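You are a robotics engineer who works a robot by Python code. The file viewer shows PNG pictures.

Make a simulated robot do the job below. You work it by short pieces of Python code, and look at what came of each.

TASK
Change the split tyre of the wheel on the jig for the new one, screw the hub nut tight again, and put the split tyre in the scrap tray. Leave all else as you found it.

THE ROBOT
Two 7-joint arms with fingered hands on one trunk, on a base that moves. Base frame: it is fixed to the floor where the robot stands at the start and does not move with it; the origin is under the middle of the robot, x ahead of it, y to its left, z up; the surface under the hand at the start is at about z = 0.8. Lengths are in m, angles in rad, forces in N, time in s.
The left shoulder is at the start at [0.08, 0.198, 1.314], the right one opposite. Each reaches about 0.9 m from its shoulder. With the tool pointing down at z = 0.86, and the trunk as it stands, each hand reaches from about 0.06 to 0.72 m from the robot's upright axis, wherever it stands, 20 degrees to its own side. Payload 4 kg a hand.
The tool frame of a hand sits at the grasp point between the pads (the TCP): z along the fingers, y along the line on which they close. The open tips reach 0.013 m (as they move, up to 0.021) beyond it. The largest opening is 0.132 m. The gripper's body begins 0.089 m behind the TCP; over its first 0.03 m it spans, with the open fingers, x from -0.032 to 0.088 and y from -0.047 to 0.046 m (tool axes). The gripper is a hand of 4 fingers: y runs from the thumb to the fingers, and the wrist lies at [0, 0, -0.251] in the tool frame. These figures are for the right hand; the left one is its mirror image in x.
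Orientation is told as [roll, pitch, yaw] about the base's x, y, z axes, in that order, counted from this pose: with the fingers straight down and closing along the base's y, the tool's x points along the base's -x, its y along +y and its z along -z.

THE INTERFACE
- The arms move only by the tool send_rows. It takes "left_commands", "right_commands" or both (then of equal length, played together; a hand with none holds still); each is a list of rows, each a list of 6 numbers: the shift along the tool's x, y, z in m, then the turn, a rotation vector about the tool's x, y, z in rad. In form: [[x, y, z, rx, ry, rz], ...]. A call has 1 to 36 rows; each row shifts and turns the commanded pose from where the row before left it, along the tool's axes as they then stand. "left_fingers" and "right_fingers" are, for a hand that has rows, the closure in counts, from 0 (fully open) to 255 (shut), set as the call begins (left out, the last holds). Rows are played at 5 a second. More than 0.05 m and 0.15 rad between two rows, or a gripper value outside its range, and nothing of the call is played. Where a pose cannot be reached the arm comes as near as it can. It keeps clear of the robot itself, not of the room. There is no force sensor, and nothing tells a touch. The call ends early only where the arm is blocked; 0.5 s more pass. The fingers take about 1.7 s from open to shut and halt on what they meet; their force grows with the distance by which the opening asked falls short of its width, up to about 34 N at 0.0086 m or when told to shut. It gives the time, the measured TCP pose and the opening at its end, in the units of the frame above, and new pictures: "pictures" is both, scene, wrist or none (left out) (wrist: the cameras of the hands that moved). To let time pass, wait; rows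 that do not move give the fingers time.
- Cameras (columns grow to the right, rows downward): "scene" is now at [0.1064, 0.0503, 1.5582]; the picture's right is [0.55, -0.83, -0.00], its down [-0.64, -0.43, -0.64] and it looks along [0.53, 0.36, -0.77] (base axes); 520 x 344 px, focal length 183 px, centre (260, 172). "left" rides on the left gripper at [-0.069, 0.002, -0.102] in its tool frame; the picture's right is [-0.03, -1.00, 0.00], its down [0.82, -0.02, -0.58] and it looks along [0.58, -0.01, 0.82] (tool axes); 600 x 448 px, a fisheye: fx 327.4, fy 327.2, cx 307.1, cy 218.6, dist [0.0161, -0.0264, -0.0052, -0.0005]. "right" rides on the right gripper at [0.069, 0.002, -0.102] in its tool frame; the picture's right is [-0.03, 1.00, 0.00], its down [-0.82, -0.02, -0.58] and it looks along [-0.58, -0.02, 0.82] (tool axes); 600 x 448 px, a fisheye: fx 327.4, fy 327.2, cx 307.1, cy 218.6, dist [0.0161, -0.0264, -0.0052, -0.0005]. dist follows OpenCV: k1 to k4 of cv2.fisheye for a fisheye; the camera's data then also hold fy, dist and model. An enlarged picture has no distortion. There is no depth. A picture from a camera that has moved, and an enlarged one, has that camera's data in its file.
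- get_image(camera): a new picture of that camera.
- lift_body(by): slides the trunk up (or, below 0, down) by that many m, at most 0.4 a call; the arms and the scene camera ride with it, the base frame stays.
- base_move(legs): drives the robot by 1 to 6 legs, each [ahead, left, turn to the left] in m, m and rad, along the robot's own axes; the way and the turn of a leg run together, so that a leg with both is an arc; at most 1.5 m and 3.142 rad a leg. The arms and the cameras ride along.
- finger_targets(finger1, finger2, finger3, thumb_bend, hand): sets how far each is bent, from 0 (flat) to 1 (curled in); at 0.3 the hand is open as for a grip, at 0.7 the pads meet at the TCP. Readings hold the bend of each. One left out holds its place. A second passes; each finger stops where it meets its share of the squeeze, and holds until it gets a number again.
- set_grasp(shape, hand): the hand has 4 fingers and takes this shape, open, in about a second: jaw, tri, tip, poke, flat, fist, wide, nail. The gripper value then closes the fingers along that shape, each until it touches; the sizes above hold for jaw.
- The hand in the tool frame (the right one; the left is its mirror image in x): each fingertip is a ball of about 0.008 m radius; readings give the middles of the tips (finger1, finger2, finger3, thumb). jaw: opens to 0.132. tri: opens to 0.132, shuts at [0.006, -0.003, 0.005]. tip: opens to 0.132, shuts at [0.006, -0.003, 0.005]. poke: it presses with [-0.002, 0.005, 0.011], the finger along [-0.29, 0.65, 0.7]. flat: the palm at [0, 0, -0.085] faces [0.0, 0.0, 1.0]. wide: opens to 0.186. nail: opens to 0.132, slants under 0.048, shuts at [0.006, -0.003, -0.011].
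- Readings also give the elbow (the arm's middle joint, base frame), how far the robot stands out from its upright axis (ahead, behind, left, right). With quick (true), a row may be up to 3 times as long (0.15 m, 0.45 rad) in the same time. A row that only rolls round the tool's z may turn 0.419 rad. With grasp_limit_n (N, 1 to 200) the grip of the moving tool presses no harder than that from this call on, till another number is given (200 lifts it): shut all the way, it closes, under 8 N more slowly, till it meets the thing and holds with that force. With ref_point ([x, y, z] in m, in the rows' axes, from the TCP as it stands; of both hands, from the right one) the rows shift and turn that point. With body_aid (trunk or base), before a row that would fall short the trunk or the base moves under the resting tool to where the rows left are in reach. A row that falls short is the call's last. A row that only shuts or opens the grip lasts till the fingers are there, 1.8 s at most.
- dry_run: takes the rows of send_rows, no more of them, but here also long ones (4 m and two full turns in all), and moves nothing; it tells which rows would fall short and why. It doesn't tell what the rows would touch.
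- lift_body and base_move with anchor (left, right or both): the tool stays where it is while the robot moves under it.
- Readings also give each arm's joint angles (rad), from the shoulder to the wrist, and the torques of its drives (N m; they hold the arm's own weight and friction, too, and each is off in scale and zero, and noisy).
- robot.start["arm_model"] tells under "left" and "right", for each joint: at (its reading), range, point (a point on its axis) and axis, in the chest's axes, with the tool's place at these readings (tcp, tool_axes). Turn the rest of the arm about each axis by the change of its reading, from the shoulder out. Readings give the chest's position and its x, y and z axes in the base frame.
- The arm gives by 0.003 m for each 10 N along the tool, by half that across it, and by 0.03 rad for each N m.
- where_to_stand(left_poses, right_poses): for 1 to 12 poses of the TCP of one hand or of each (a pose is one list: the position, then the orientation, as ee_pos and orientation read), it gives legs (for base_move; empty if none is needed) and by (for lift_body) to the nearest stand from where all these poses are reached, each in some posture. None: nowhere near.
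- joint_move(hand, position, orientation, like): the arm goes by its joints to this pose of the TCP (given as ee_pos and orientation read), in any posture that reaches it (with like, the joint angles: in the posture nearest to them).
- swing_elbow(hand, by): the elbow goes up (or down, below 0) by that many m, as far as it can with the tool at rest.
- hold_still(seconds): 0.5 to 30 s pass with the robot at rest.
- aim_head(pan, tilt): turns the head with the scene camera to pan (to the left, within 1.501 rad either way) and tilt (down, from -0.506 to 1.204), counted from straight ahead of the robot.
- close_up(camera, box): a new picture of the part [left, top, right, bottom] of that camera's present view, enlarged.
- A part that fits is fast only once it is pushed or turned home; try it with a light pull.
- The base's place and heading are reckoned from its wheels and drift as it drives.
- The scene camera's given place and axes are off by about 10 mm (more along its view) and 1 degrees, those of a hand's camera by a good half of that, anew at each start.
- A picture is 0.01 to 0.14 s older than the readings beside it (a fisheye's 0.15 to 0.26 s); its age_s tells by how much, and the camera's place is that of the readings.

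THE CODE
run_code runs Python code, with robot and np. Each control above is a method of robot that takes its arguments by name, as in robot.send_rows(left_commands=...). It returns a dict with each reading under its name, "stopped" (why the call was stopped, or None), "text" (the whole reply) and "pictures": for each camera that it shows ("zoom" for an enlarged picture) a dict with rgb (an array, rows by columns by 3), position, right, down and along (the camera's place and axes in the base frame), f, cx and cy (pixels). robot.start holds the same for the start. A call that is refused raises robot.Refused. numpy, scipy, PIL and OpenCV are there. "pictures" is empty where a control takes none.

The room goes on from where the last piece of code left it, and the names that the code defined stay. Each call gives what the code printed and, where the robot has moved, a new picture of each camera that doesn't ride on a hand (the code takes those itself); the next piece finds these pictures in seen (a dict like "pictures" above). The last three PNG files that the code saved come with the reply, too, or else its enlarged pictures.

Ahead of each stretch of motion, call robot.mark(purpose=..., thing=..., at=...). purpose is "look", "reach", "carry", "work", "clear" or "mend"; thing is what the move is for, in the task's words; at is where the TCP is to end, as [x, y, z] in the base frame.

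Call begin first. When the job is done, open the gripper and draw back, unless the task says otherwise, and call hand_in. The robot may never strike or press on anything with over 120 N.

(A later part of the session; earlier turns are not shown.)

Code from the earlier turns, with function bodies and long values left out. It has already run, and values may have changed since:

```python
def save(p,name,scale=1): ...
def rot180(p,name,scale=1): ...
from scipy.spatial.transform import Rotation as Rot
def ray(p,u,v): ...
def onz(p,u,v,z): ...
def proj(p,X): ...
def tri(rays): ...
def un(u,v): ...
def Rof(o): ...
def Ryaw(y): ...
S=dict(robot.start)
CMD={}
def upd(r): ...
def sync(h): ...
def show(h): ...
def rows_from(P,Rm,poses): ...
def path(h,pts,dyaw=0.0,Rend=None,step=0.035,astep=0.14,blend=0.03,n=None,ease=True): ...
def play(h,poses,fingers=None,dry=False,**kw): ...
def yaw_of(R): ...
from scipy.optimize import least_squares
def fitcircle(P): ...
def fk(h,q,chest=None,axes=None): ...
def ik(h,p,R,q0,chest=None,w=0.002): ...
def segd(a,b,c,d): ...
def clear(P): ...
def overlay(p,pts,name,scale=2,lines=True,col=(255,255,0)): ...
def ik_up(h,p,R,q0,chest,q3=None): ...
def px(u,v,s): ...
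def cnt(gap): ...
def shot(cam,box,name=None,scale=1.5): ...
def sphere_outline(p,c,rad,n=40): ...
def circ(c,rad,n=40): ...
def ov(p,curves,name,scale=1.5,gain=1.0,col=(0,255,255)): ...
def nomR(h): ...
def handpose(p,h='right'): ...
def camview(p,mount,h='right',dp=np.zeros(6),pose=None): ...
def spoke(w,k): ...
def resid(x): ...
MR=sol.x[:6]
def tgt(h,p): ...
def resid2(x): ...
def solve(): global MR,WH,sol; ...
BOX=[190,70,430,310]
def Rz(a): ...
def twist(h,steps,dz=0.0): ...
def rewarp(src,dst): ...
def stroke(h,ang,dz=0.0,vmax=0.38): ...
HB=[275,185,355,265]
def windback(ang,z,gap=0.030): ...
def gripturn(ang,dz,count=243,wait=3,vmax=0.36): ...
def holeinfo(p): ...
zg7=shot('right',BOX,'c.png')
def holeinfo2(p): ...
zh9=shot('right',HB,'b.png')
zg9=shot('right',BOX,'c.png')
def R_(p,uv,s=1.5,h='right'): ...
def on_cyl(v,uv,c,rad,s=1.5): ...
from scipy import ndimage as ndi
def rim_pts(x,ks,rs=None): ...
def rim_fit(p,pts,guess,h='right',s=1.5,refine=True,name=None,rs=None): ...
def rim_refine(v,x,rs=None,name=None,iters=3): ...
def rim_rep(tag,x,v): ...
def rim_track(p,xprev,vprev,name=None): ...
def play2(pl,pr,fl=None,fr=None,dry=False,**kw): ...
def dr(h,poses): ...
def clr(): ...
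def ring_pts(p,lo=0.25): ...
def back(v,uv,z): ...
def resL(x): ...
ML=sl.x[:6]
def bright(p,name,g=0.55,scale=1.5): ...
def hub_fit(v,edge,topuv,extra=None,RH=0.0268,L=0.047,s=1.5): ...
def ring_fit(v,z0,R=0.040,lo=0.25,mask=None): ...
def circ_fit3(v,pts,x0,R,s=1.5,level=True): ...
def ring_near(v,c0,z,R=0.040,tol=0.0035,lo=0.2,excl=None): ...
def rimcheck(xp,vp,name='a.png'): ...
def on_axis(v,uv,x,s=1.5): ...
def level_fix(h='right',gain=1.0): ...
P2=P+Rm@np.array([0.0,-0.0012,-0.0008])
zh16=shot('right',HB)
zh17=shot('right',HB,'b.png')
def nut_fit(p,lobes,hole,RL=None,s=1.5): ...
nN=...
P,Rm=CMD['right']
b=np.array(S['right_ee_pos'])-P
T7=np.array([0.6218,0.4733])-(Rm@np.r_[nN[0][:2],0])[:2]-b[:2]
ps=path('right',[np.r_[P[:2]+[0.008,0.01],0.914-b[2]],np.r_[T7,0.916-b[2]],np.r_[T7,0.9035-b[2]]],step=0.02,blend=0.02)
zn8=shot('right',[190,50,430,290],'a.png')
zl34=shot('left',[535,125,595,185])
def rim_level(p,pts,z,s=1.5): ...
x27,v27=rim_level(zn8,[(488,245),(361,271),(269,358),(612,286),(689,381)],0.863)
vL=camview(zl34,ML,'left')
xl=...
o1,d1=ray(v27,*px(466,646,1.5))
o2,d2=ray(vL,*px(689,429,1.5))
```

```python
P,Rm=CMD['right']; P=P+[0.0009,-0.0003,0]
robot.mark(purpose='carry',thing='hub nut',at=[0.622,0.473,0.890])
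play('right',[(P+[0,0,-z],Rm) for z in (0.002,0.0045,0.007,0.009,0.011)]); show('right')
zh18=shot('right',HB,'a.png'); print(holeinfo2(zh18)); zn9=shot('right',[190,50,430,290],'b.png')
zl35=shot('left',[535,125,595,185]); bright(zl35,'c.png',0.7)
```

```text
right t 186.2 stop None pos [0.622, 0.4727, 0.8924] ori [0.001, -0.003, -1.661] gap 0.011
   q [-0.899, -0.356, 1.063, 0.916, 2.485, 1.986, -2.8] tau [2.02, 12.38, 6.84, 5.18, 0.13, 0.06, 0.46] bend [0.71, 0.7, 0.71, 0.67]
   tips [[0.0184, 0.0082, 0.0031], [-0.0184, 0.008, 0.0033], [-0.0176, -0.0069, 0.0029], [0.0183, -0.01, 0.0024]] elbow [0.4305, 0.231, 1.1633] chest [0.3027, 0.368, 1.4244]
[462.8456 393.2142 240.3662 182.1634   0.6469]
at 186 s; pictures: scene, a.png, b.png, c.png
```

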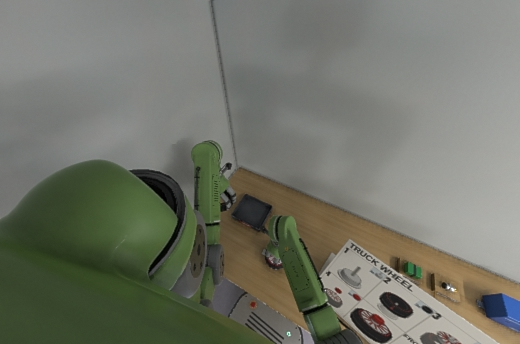

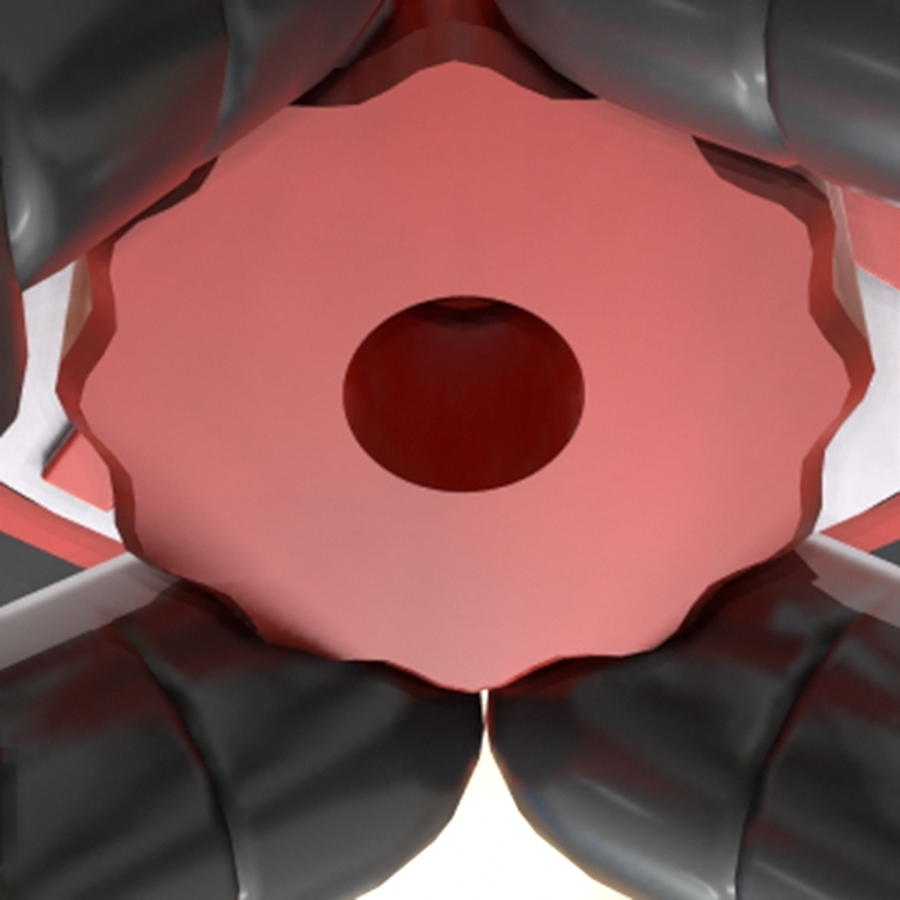

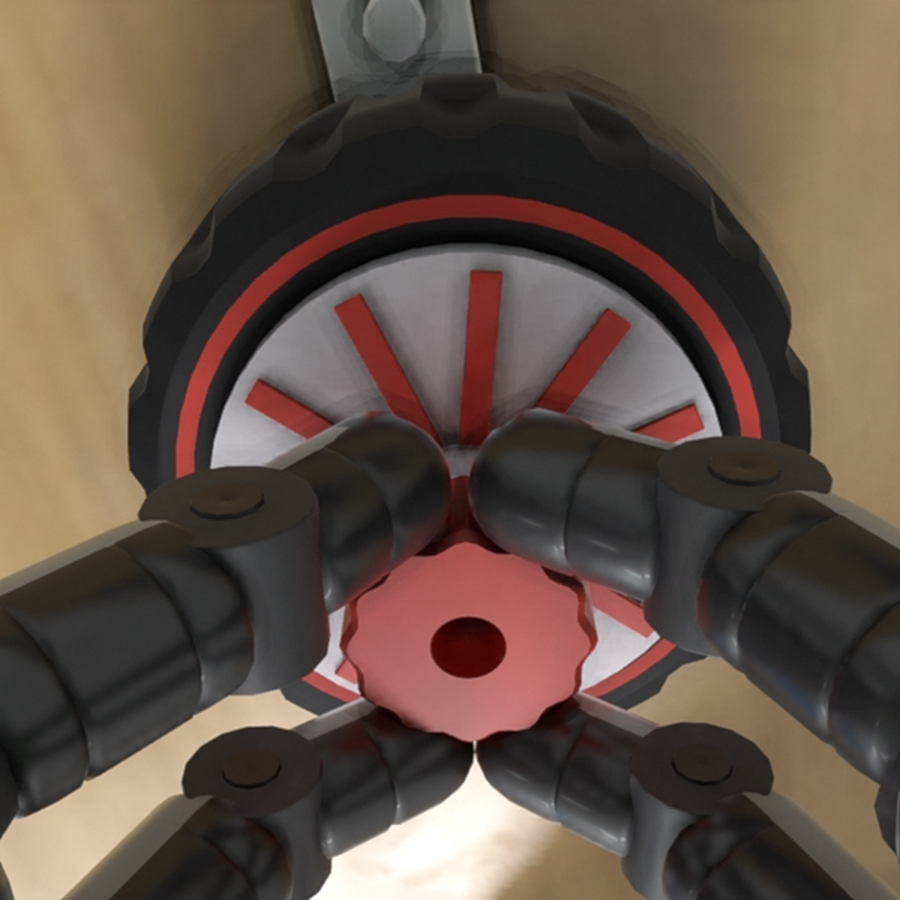

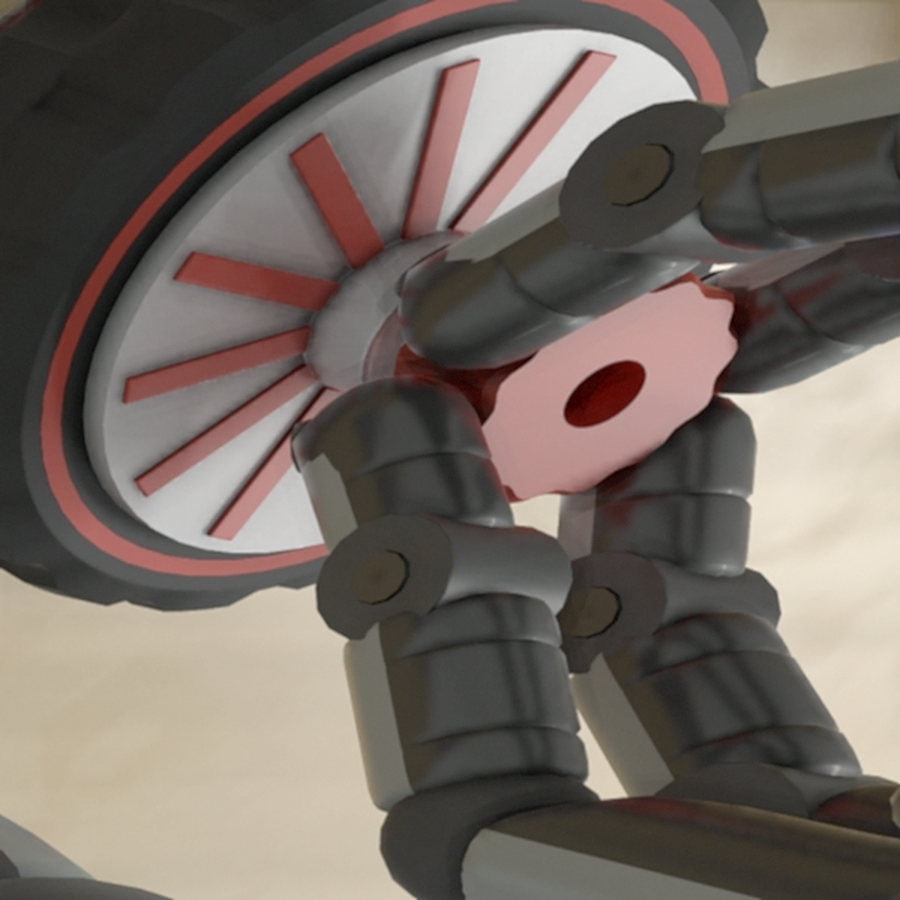

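```python
robot.mark(purpose='work',thing='hub nut',at=[0.622,0.473,0.888])
P,Rm=CMD['right']
play('right',[(P+[0,0,-z],Rm) for z in (0.0015,0.003)]); show('right')
zh19=shot('right',HB,'a.png'); print(holeinfo2(zh19))
play('right',stroke('right',-5.6,dz=-0.0012,vmax=0.30)); show('right')
zh20=shot('right',HB,'b.png'); print(holeinfo2(zh20)); zn10=shot('right',[190,50,430,290],'c.png')
```

```text
right t 187.1 stop None pos [0.6228, 0.4725, 0.8897] ori [0.0, -0.003, -1.661] gap 0.011
   q [-0.895, -0.353, 1.058, 0.915, 2.489, 1.979, -2.798] tau [0.96, 12.21, 6.8, 4.75, -0.27, -0.18, 0.51] bend [0.71, 0.7, 0.71, 0.67]
   tips [[0.0184, 0.0082, 0.0031], [-0.0184, 0.008, 0.0033], [-0.018, -0.0078, 0.0031], [0.0183, -0.01, 0.0024]] elbow [0.4305, 0.231, 1.1633] chest [0.3025, 0.368, 1.4244]
[459.9246 393.5846 240.5346 149.6024   1.1568]
right t 191.6 stop None pos [0.6231, 0.4746, 0.8895] ori [0.002, 0.001, -0.977] gap 0.0098
   q [-0.897, -0.068, 0.408, 1.443, 2.346, 2.229, 2.658] tau [0.98, 12.23, 5.27, 4.35, 0.09, 0.21, 0.45] bend [0.71, 0.71, 0.71, 0.67]
   tips [[0.0184, 0.0067, 0.003], [-0.0184, 0.008, 0.0033], [-0.018, -0.0078, 0.0031], [0.0181, -0.009, 0.0045]] elbow [0.4309, 0.2298, 1.1091] chest [0.3028, 0.3677, 1.4244]
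[452.2221 392.1203 241.462  133.516    1.2658]
at 192 s; pictures: scene, a.png, b.png, c.png
```

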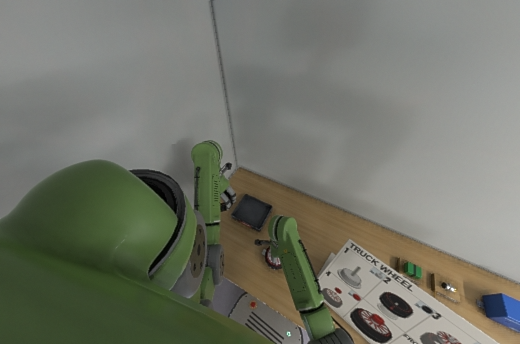

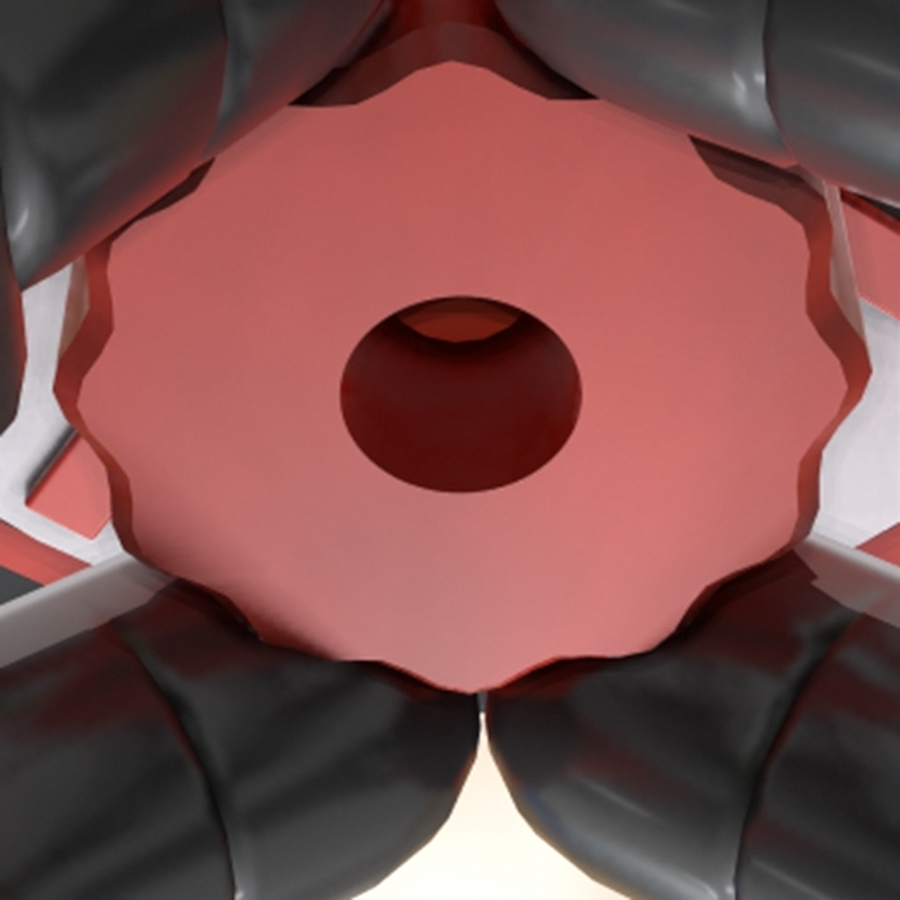

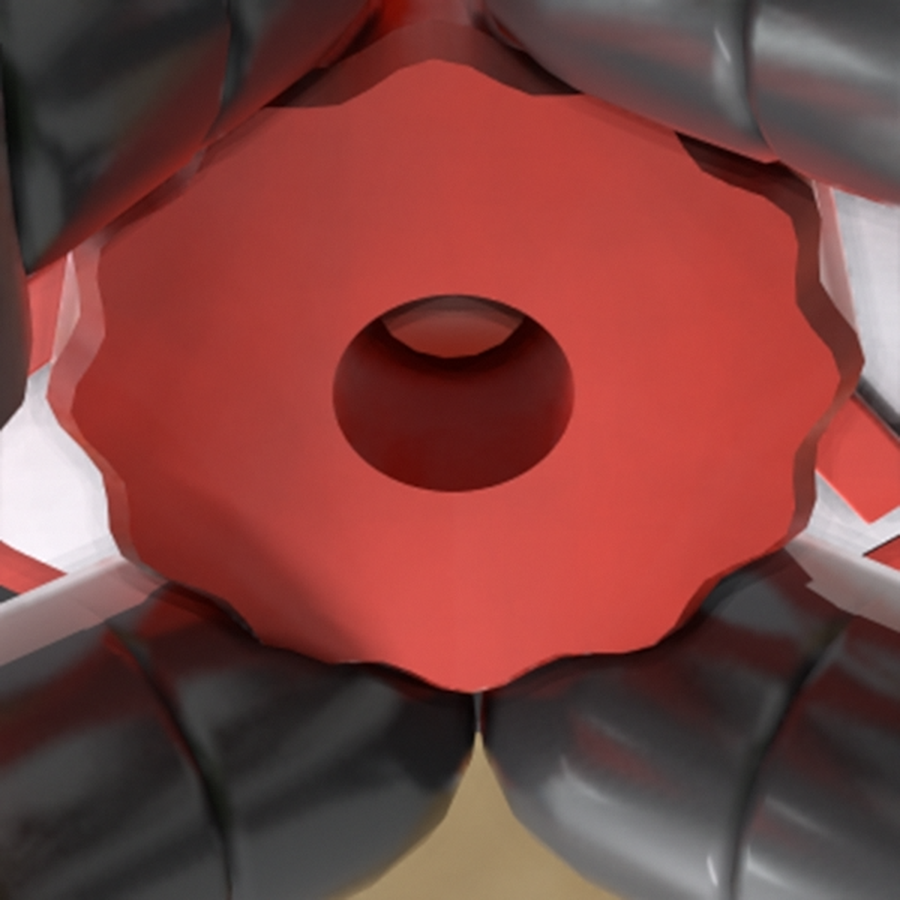

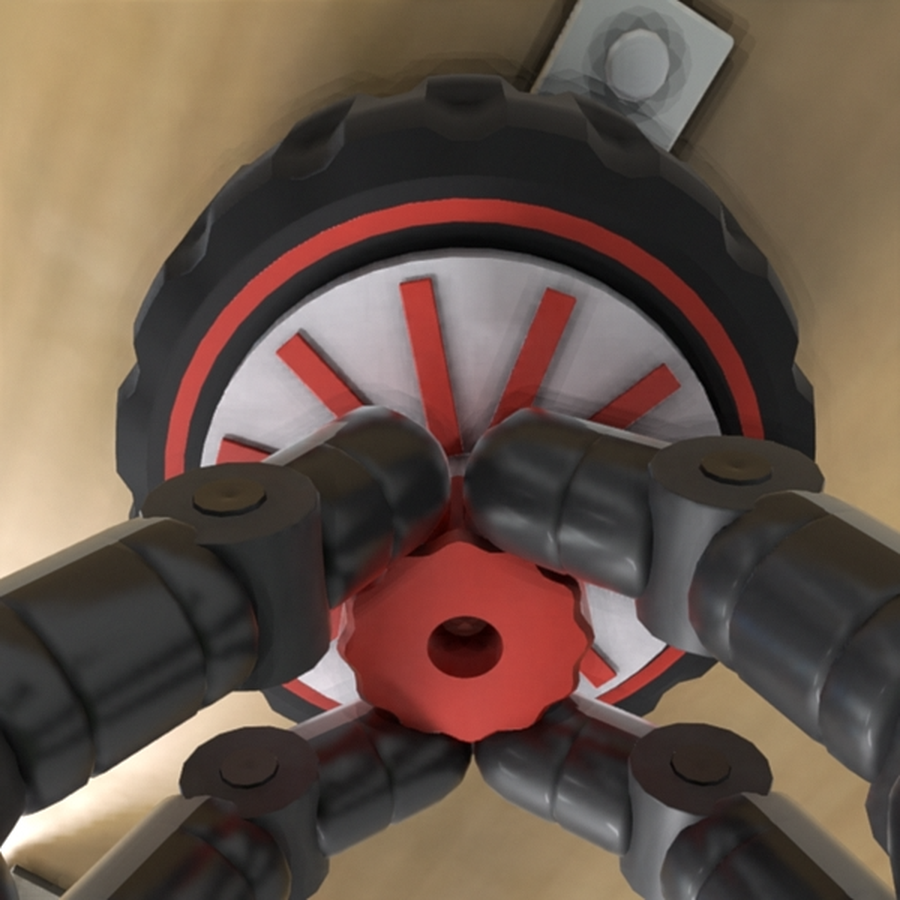

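```python
x28,v28=rim_level(zn10,[(416,280),(561,292),(674,374),(289,341),(223,448)],0.862)
P,Rm=CMD['right']
play('right',[(P,Rm),(P,Rm@Rz(-0.03))],fingers=cnt(0.030),grasp_limit_n=200); show('right')
zn11=shot('right',[190,50,430,290],'a.png'); zl36=shot('left',[535,125,595,185]); bright(zl36,'c.png',0.7)
zh21=shot('right',HB,'b.png'); print(holeinfo2(zh21))
```

```text
rim [0.6226 0.4731 0.8615] lean [-0.0146 -0.0108] ph 13.0 stud top in tool [-0.0006 -0.0008  0.0058]
  rim [0.6223 0.4732 0.8624] lean [0.0534 0.1447] ph 13.0 stud top in tool [-0.0003 -0.0009  0.0049]
right t 193.3 stop None pos [0.6214, 0.4722, 0.8897] ori [-0.001, 0.0, -0.948] gap 0.031
   q [-0.897, -0.07, 0.412, 1.44, 2.346, 2.231, 2.627] tau [1.6, 12.57, 4.76, 3.91, -0.25, 0.13, 0.51] bend [0.61, 0.61, 0.61, 0.6]
   tips [[0.0176, 0.0228, 0.0047], [-0.0184, 0.0229, 0.0053], [-0.0169, -0.0234, 0.0044], [0.0186, -0.0234, 0.0046]] elbow [0.4309, 0.2298, 1.1091] chest [0.3027, 0.3681, 1.4244]
[466.998  410.1632 241.3685 135.0209   1.2215]
at 193 s; pictures: scene, a.png, c.png, b.png
```

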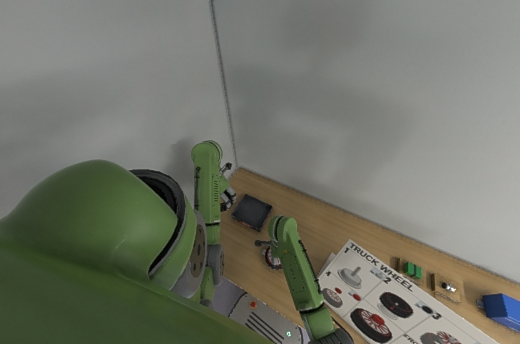

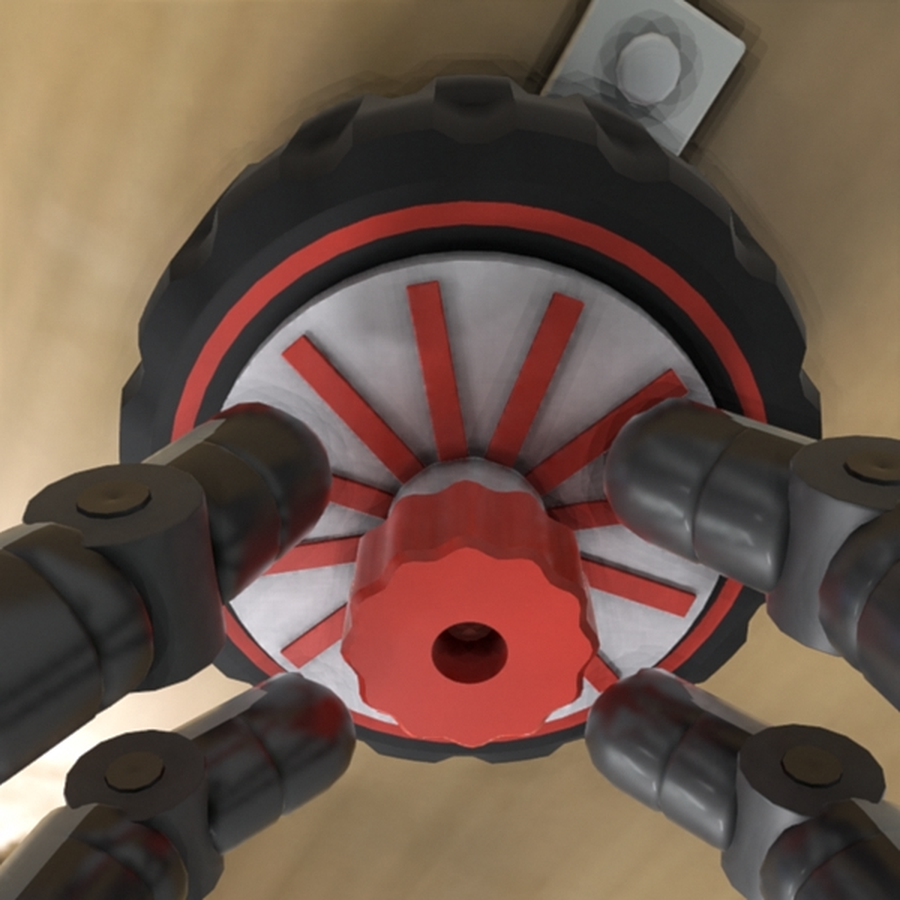

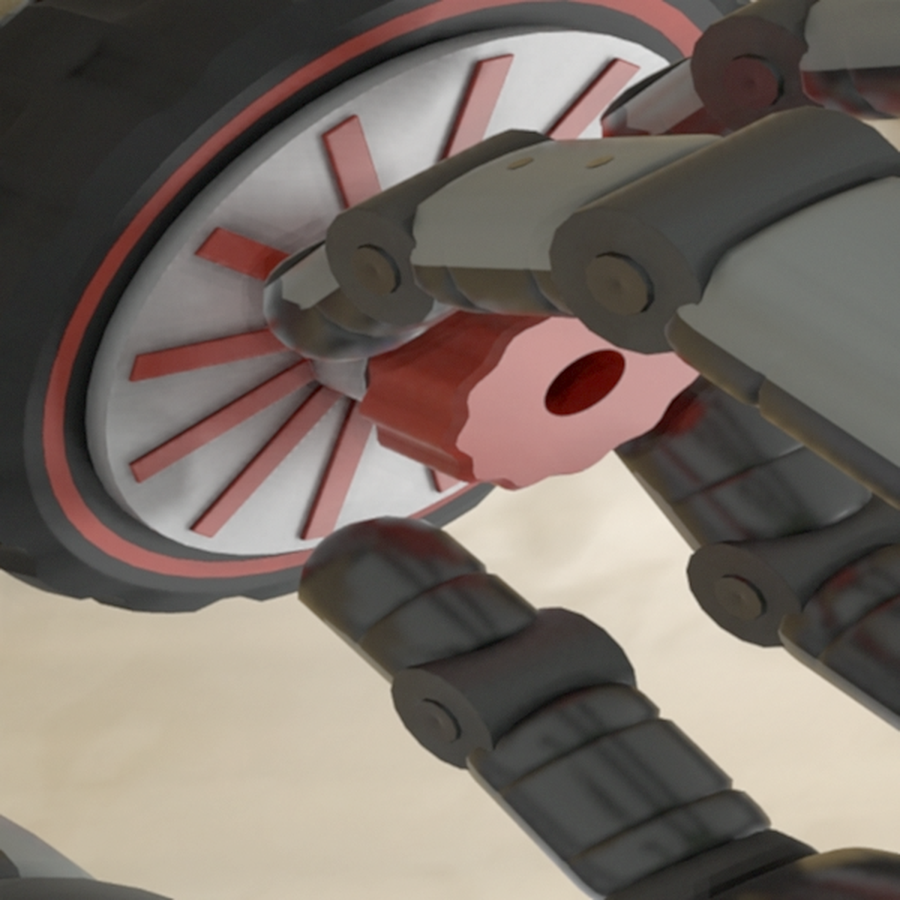

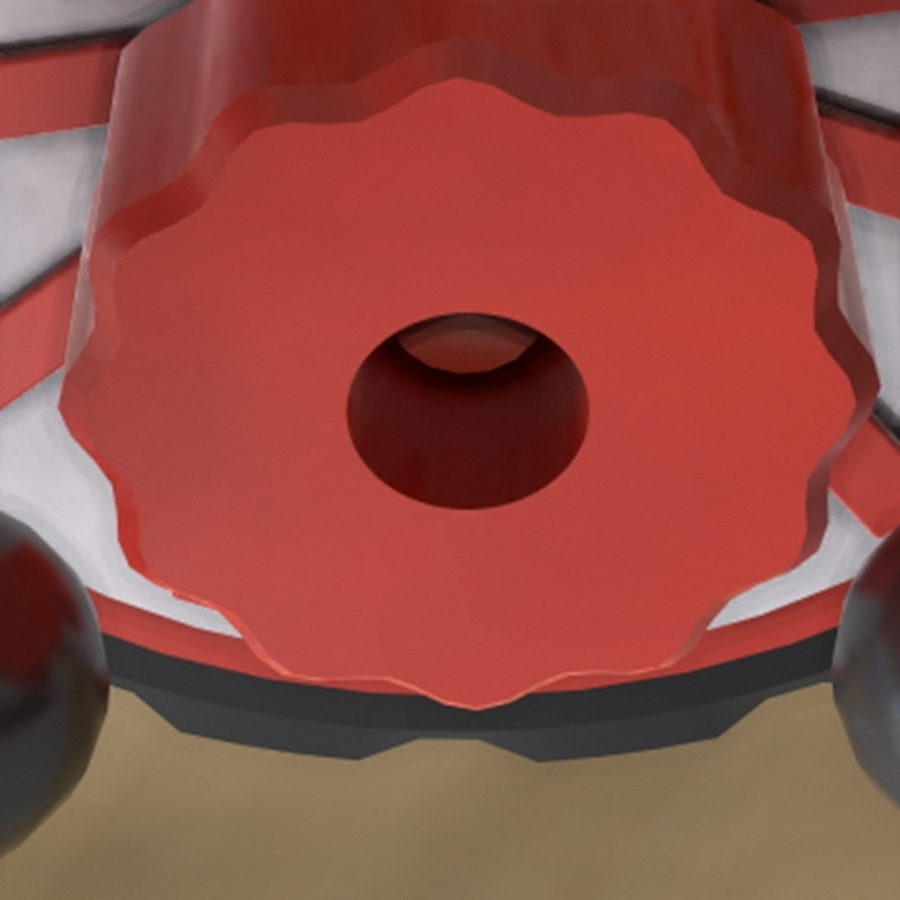

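```python
WB=[190,50,430,290]
def rim_phase(p):
    v=camview(p,MR); best=None
    im=np.asarray(p['rgb']).astype(float); red=(im[...,0]-0.5*(im[...,1]+im[...,2]))/(im.sum(2)+1); lum=im.sum(2)
    c=np.r_[v['e'][:2],0.862]; a=np.radians(np.arange(0,360,0.5)); y0=yaw_of(v['Rt'])+np.pi
    a=y0+np.radians(np.arange(-45,45,0.25)); pr=0
    for rad in (0.028,0.030,0.032):
        uv=proj(v,c+rad*np.c_[np.cos(a),np.sin(a),0*a]); pr=pr+(ndi.map_coordinates(red,[uv[:,1],uv[:,0]],order=1)>0.12)
    ph=np.angle(np.sum(pr*np.exp(12j*a)))/12
    x=rim_refine(v,np.r_[c,0,0,ph],iters=5); n=Rot.from_rotvec([x[3],x[4],0]).as_matrix()[:,2]
    return round(np.degrees(x[5])%30,1),x[:3],np.degrees(n[:2])
print(rim_phase(zn11))
ZG=CMD['right'][0][2]-0.0012; last=135
first=True
for i in range(2):
    robot.mark(purpose='work',thing='hub nut',at=[0.622,0.473,ZG-0.001])
    if first:
        play('right',stroke('right',5.6,dz=ZG-CMD['right'][0][2],vmax=0.41)); first=False
    else: windback(5.65,ZG)
    gripturn(-5.65,-0.0011,vmax=0.33); ZG-=0.00113
    zh22=shot('right',HB,'b.png'); hi=holeinfo2(zh22); zn12=shot('right',WB,'c.png')
    print(hi,rim_phase(zn12)); show('right')
    d=last-hi[3]; last=hi[3]
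    if not (11<d<25): break
```

```text
(np.float64(14.2), array([0.6218, 0.472 , 0.8629]), array([0.3263, 0.0392]))
[441.2693 388.1084 240.3488 117.0506   1.38  ] (np.float64(12.2), array([0.6218, 0.4728, 0.8626]), array([-0.8493, -0.3531]))
right t 202.5 stop None pos [0.622, 0.4726, 0.8892] ori [0.005, -0.003, -1.002] gap 0.0063
   q [-0.901, -0.047, 0.358, 1.457, 2.36, 2.199, 2.704] tau [0.69, 11.98, 4.62, 3.83, 0.17, 0.08, 0.47] bend [0.7, 0.69, 0.7, 0.68]
   tips [[0.0184, 0.0083, 0.0042], [-0.0175, 0.0098, 0.0056], [-0.0181, -0.0087, 0.0044], [0.0197, -0.0102, 0.0037]] elbow [0.4331, 0.2323, 1.1165] chest [0.3033, 0.3671, 1.4329]
[469.6837 418.6881 243.015  102.2168   1.5449] (np.float64(12.5), array([0.6212, 0.4717, 0.8634]), array([0.1371, 0.2393]))
right t 213.4 stop None pos [0.6205, 0.4713, 0.8873] ori [0.004, 0.001, -0.998] gap 0.0051
   q [-0.899, -0.047, 0.351, 1.457, 2.372, 2.183, 2.709] tau [0.98, 12.24, 4.95, 4.72, 0.48, 0.28, 0.57] bend [0.69, 0.69, 0.7, 0.69]
   tips [[0.018, 0.0102, 0.0045], [-0.0178, 0.0106, 0.0049], [-0.0181, -0.0086, 0.0039], [0.0188, -0.0107, 0.0052]] elbow [0.4283, 0.228, 1.1181] chest [0.3037, 0.367, 1.4329]
at 213 s; pictures: scene, b.png, c.png
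```

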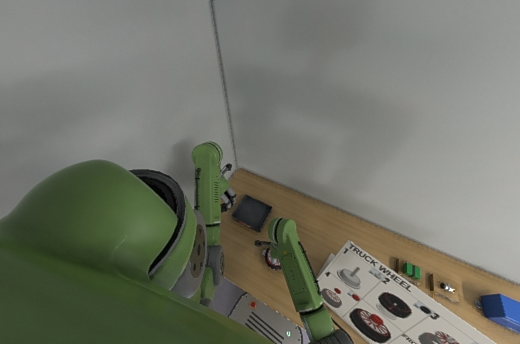

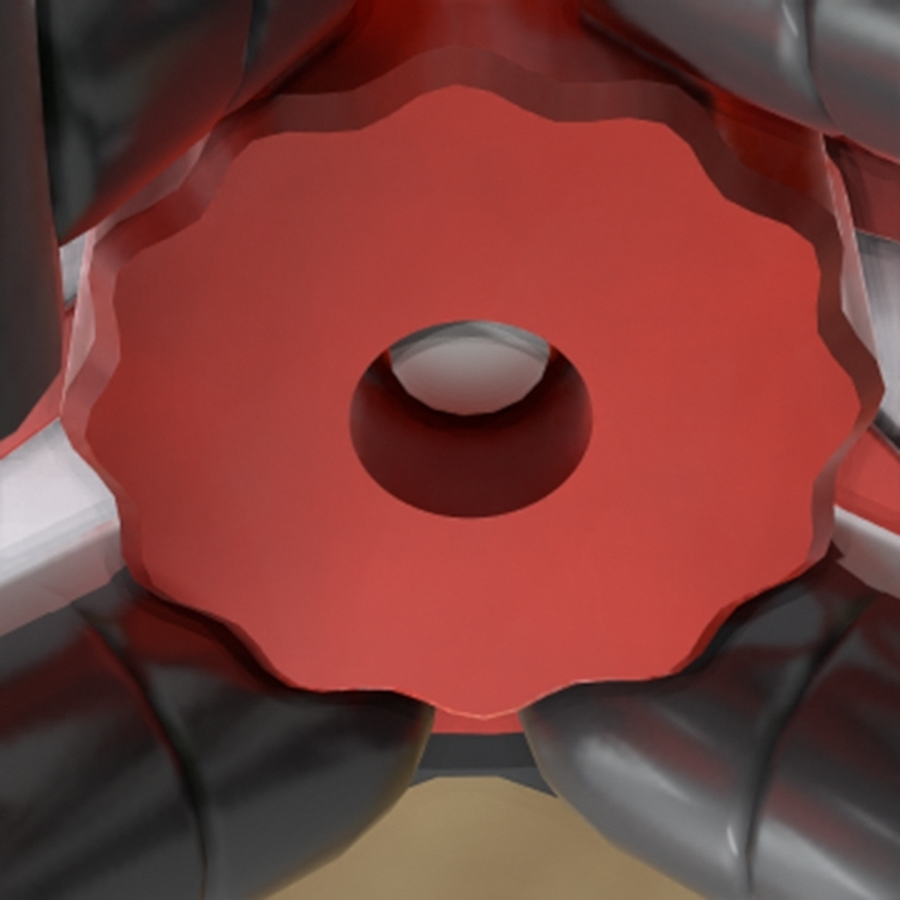

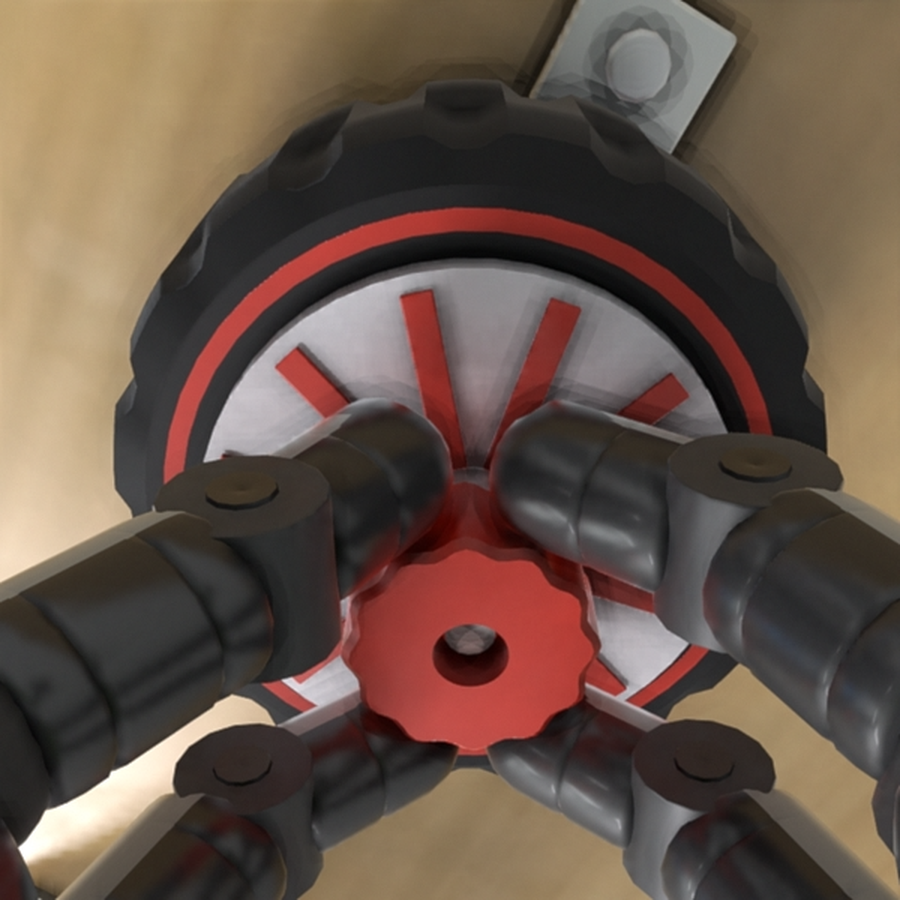

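```python
print(ZG)
show('right'); show('left')
p=shot('right',HB,'hb.png')
print(holeinfo2(p))
p=shot('right',WB,'wb.png')
print(rim_phase(p))
```

```text
0.8848983339517472
right t 213.4 stop None pos [0.6205, 0.4713, 0.8873] ori [0.004, 0.001, -0.998] gap 0.0051
   q [-0.899, -0.047, 0.351, 1.457, 2.372, 2.183, 2.709] tau [0.98, 12.24, 4.95, 4.72, 0.48, 0.28, 0.57] bend [0.69, 0.69, 0.7, 0.69]
   tips [[0.018, 0.0102, 0.0045], [-0.0178, 0.0106, 0.0049], [-0.0181, -0.0086, 0.0039], [0.0188, -0.0107, 0.0052]] elbow [0.4283, 0.228, 1.1181] chest [0.3037, 0.367, 1.4329]
left t 213.4 stop None pos [0.6377, 0.7628, 1.042] ori [0.005, 0.005, 0.006] gap 0.0852
   q [0.644, -0.585, 1.244, 1.401, 1.831, 2.869, 2.759] tau [1.51, 5.61, 12.0, 6.69, -0.08, -0.05, -0.12] bend [0.45, 0.45, 0.43, 0.44]
   tips [[-0.0171, 0.0498, 0.0067], [0.018, 0.0486, 0.0061], [0.0184, -0.0523, 0.0048], [-0.0188, -0.0527, 0.0062]] elbow [0.4113, 0.5867, 1.18] chest [0.3037, 0.367, 1.4329]
[469.6501 418.7005 242.7359 102.1153   1.5391]
(np.float64(12.5), array([0.6212, 0.4717, 0.8634]), array([0.1722, 0.2698]))
at 213 s; pictures: hb.png, wb.png
```

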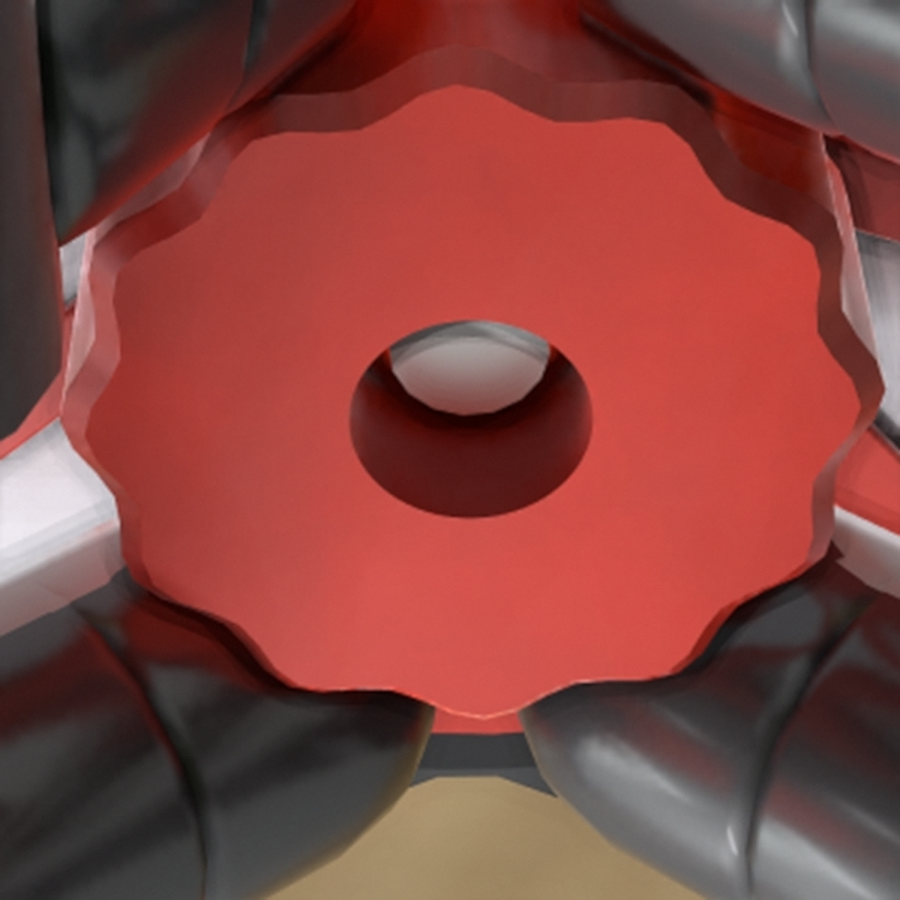

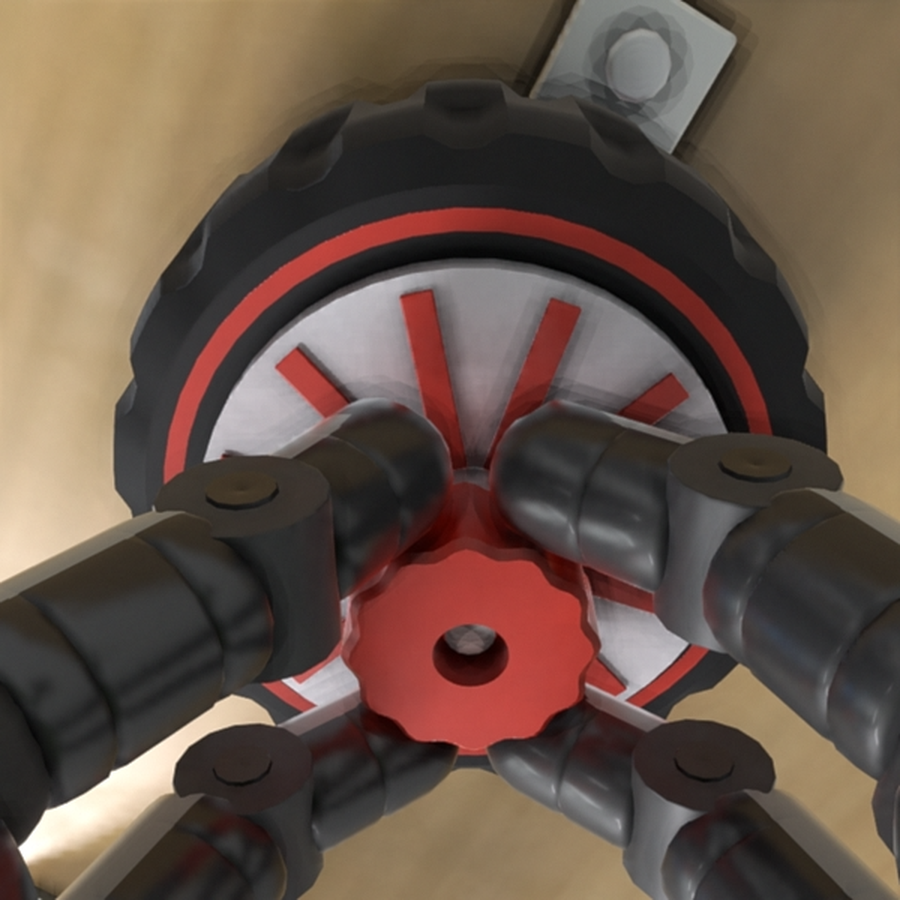

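```python
robot.mark(purpose='work',thing='hub nut',at=[0.6218,0.4725,float(ZG)])
print(CMD['right'][0])
windback(5.65,ZG)
show('right')
p=shot('right',HB,'hb0.png'); print(holeinfo2(p))
p=shot('right',WB,'wb0.png'); print(rim_phase(p))
gripturn(-5.65,-0.0011); ZG-=0.0011
show('right')
p=shot('right',HB,'hb.png'); print(holeinfo2(p))
p=shot('right',WB,'wb.png'); print(rim_phase(p))
```

```text
[0.6226 0.4749 0.8849]
right t 217.9 stop None pos [0.621, 0.4723, 0.8856] ori [0.003, -0.001, -1.628] gap 0.0308
   q [-0.899, -0.309, 0.942, 0.988, 2.489, 1.979, -2.827] tau [1.97, 12.42, 6.11, 4.26, -0.22, 0.18, 0.56] bend [0.61, 0.61, 0.61, 0.61]
   tips [[0.0181, 0.0225, 0.0047], [-0.0178, 0.0225, 0.0046], [-0.0183, -0.0239, 0.0045], [0.0192, -0.0229, 0.0048]] elbow [0.4321, 0.2317, 1.1587] chest [0.3034, 0.3672, 1.4328]
[484.3002 401.7915 242.732  103.2048   1.6576]
(np.float64(15.1), array([0.6218, 0.472 , 0.862 ]), array([ 0.1856, -0.0618]))
right t 223.0 stop None pos [0.6221, 0.4726, 0.8856] ori [-0.001, -0.002, -1.003] gap 0.0049
   q [-0.899, -0.042, 0.347, 1.452, 2.37, 2.189, 2.707] tau [0.21, 11.88, 4.51, 2.97, 0.04, 0.32, 0.5] bend [0.69, 0.69, 0.7, 0.69]
   tips [[0.0174, 0.0101, 0.0052], [-0.0177, 0.0097, 0.0049], [-0.0183, -0.0079, 0.0039], [0.0189, -0.01, 0.005]] elbow [0.4326, 0.2306, 1.118] chest [0.3036, 0.3671, 1.4329]
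[463.8685 411.4192 243.3117  84.5687   1.8434]
(np.float64(12.0), array([0.6222, 0.4718, 0.8629]), array([-0.0009,  0.3695]))
at 223 s; pictures: scene, wb0.png, hb.png, wb.png
```

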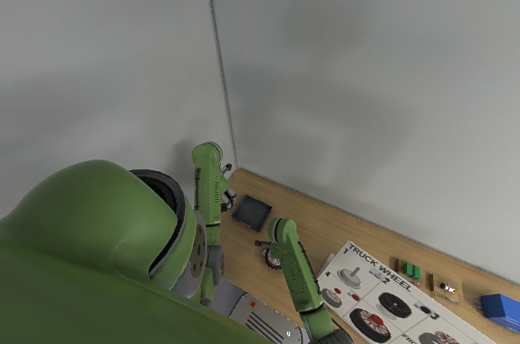

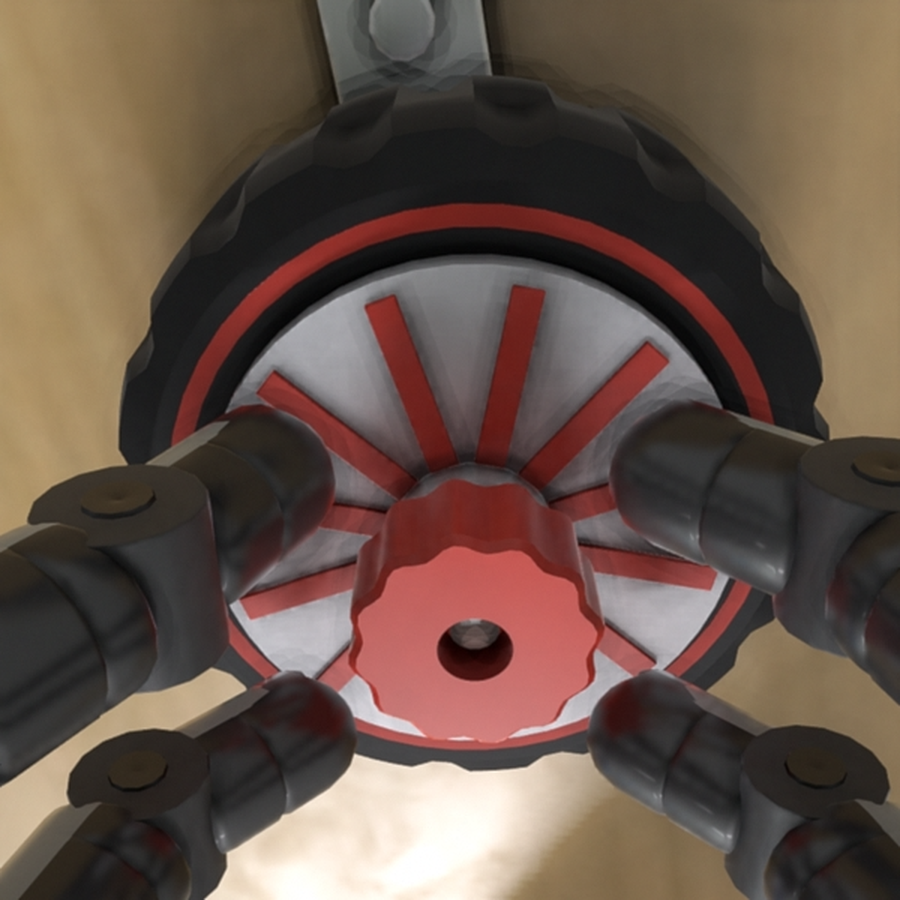

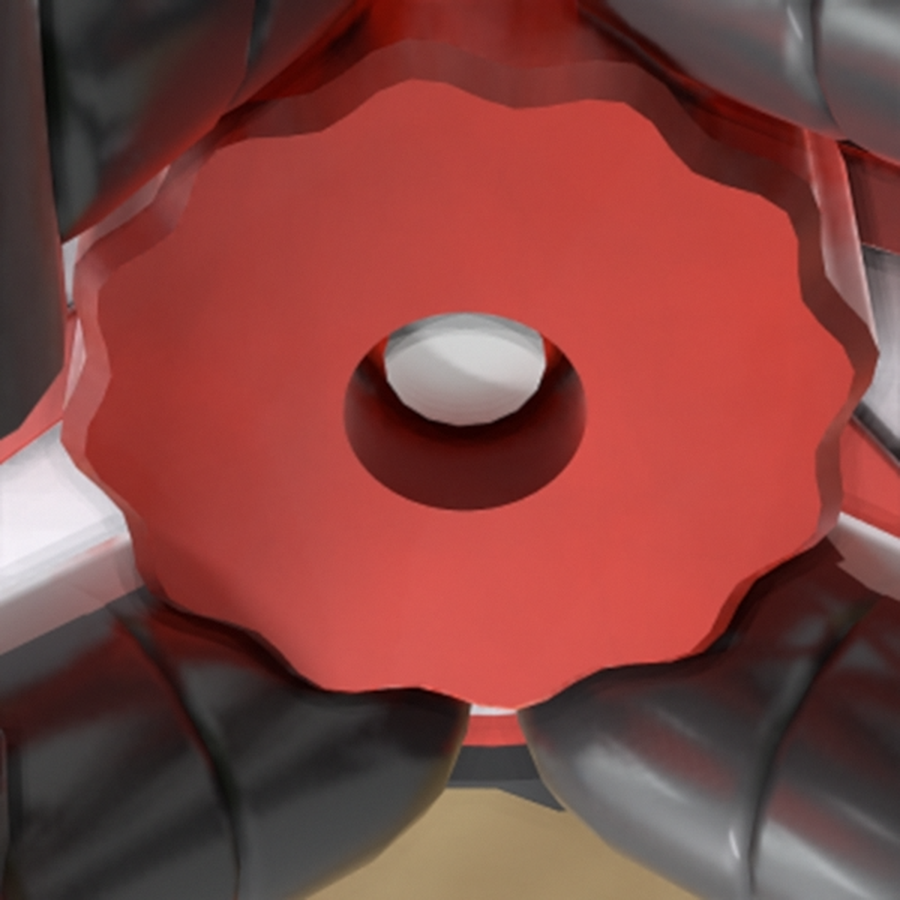

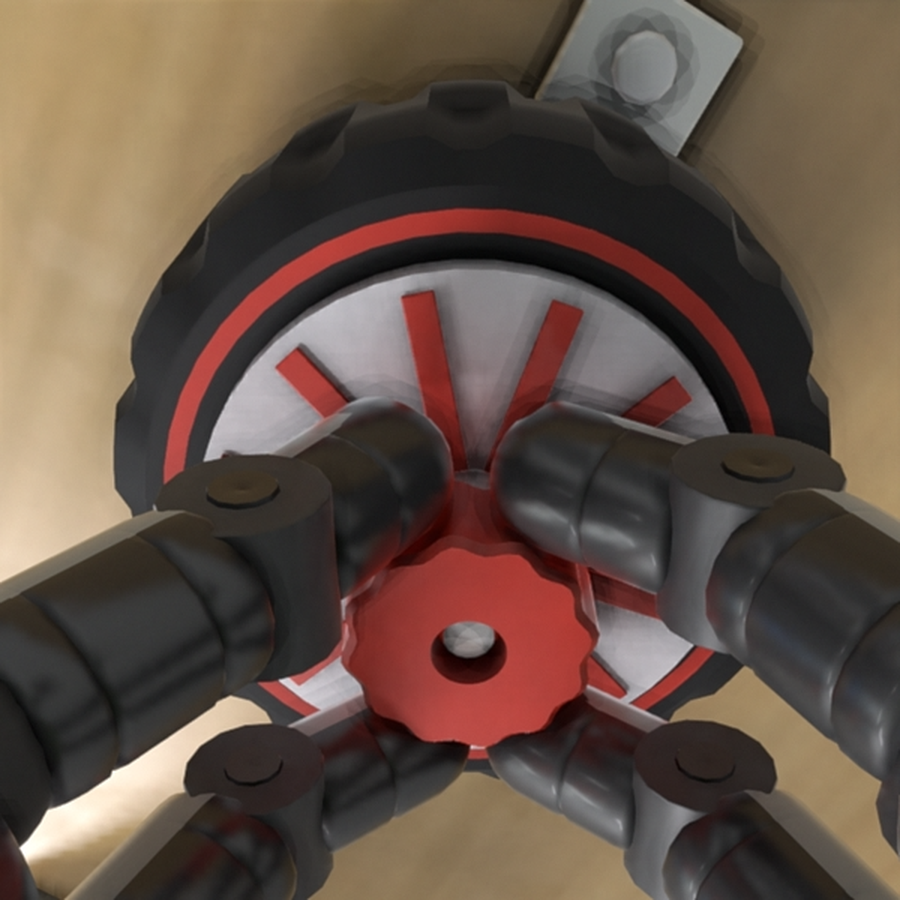

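```python
robot.mark(purpose='work',thing='hub nut',at=[0.6218,0.4725,float(ZG)])
windback(5.65,ZG)
show('right')
p=shot('right',HB,'hb0.png'); print(holeinfo2(p))
p=shot('right',WB); print(rim_phase(p))
gripturn(-3.0,-0.0006); ZG-=0.0006
show('right')
p=shot('right',HB,'hb.png'); print(holeinfo2(p))
p=shot('right',WB,'wb.png'); print(rim_phase(p))
```

```text
right t 227.5 stop None pos [0.6219, 0.4729, 0.8856] ori [0.001, -0.002, -1.633] gap 0.0304
   q [-0.899, -0.302, 0.929, 0.993, 2.487, 1.981, -2.826] tau [1.79, 11.65, 6.13, 4.4, -0.27, 0.14, 0.57] bend [0.61, 0.61, 0.61, 0.61]
   tips [[0.0174, 0.0233, 0.0049], [-0.0184, 0.0226, 0.0057], [-0.0178, -0.0231, 0.0039], [0.019, -0.0225, 0.0053]] elbow [0.4302, 0.23, 1.1573] chest [0.3034, 0.3672, 1.4328]
[485.263  424.5843 244.0158  86.0207   1.8152]
(np.float64(15.1), array([0.622 , 0.4726, 0.8642]), array([ 0.2415, -0.2422]))
right t 231.4 stop None pos [0.6208, 0.4734, 0.8851] ori [0.004, 0.001, 1.651] gap 0.0057
   q [-0.897, -0.162, 0.606, 1.264, 2.419, 2.112, 0.099] tau [3.34, 12.31, 5.34, 3.71, -0.93, -0.48, 0.48] bend [0.7, 0.7, 0.71, 0.68]
   tips [[0.0181, 0.0092, 0.0043], [-0.0181, 0.0086, 0.0038], [-0.0184, -0.0078, 0.0039], [0.0195, -0.0092, 0.0036]] elbow [0.4322, 0.2303, 1.1331] chest [0.303, 0.3672, 1.4328]
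[457.0028 392.4591 235.876   65.5786   1.9274]
(np.float64(12.0), array([0.6227, 0.4737, 0.8623]), array([-0.1139,  0.3823]))
at 231 s; pictures: scene, hb0.png, hb.png, wb.png
```

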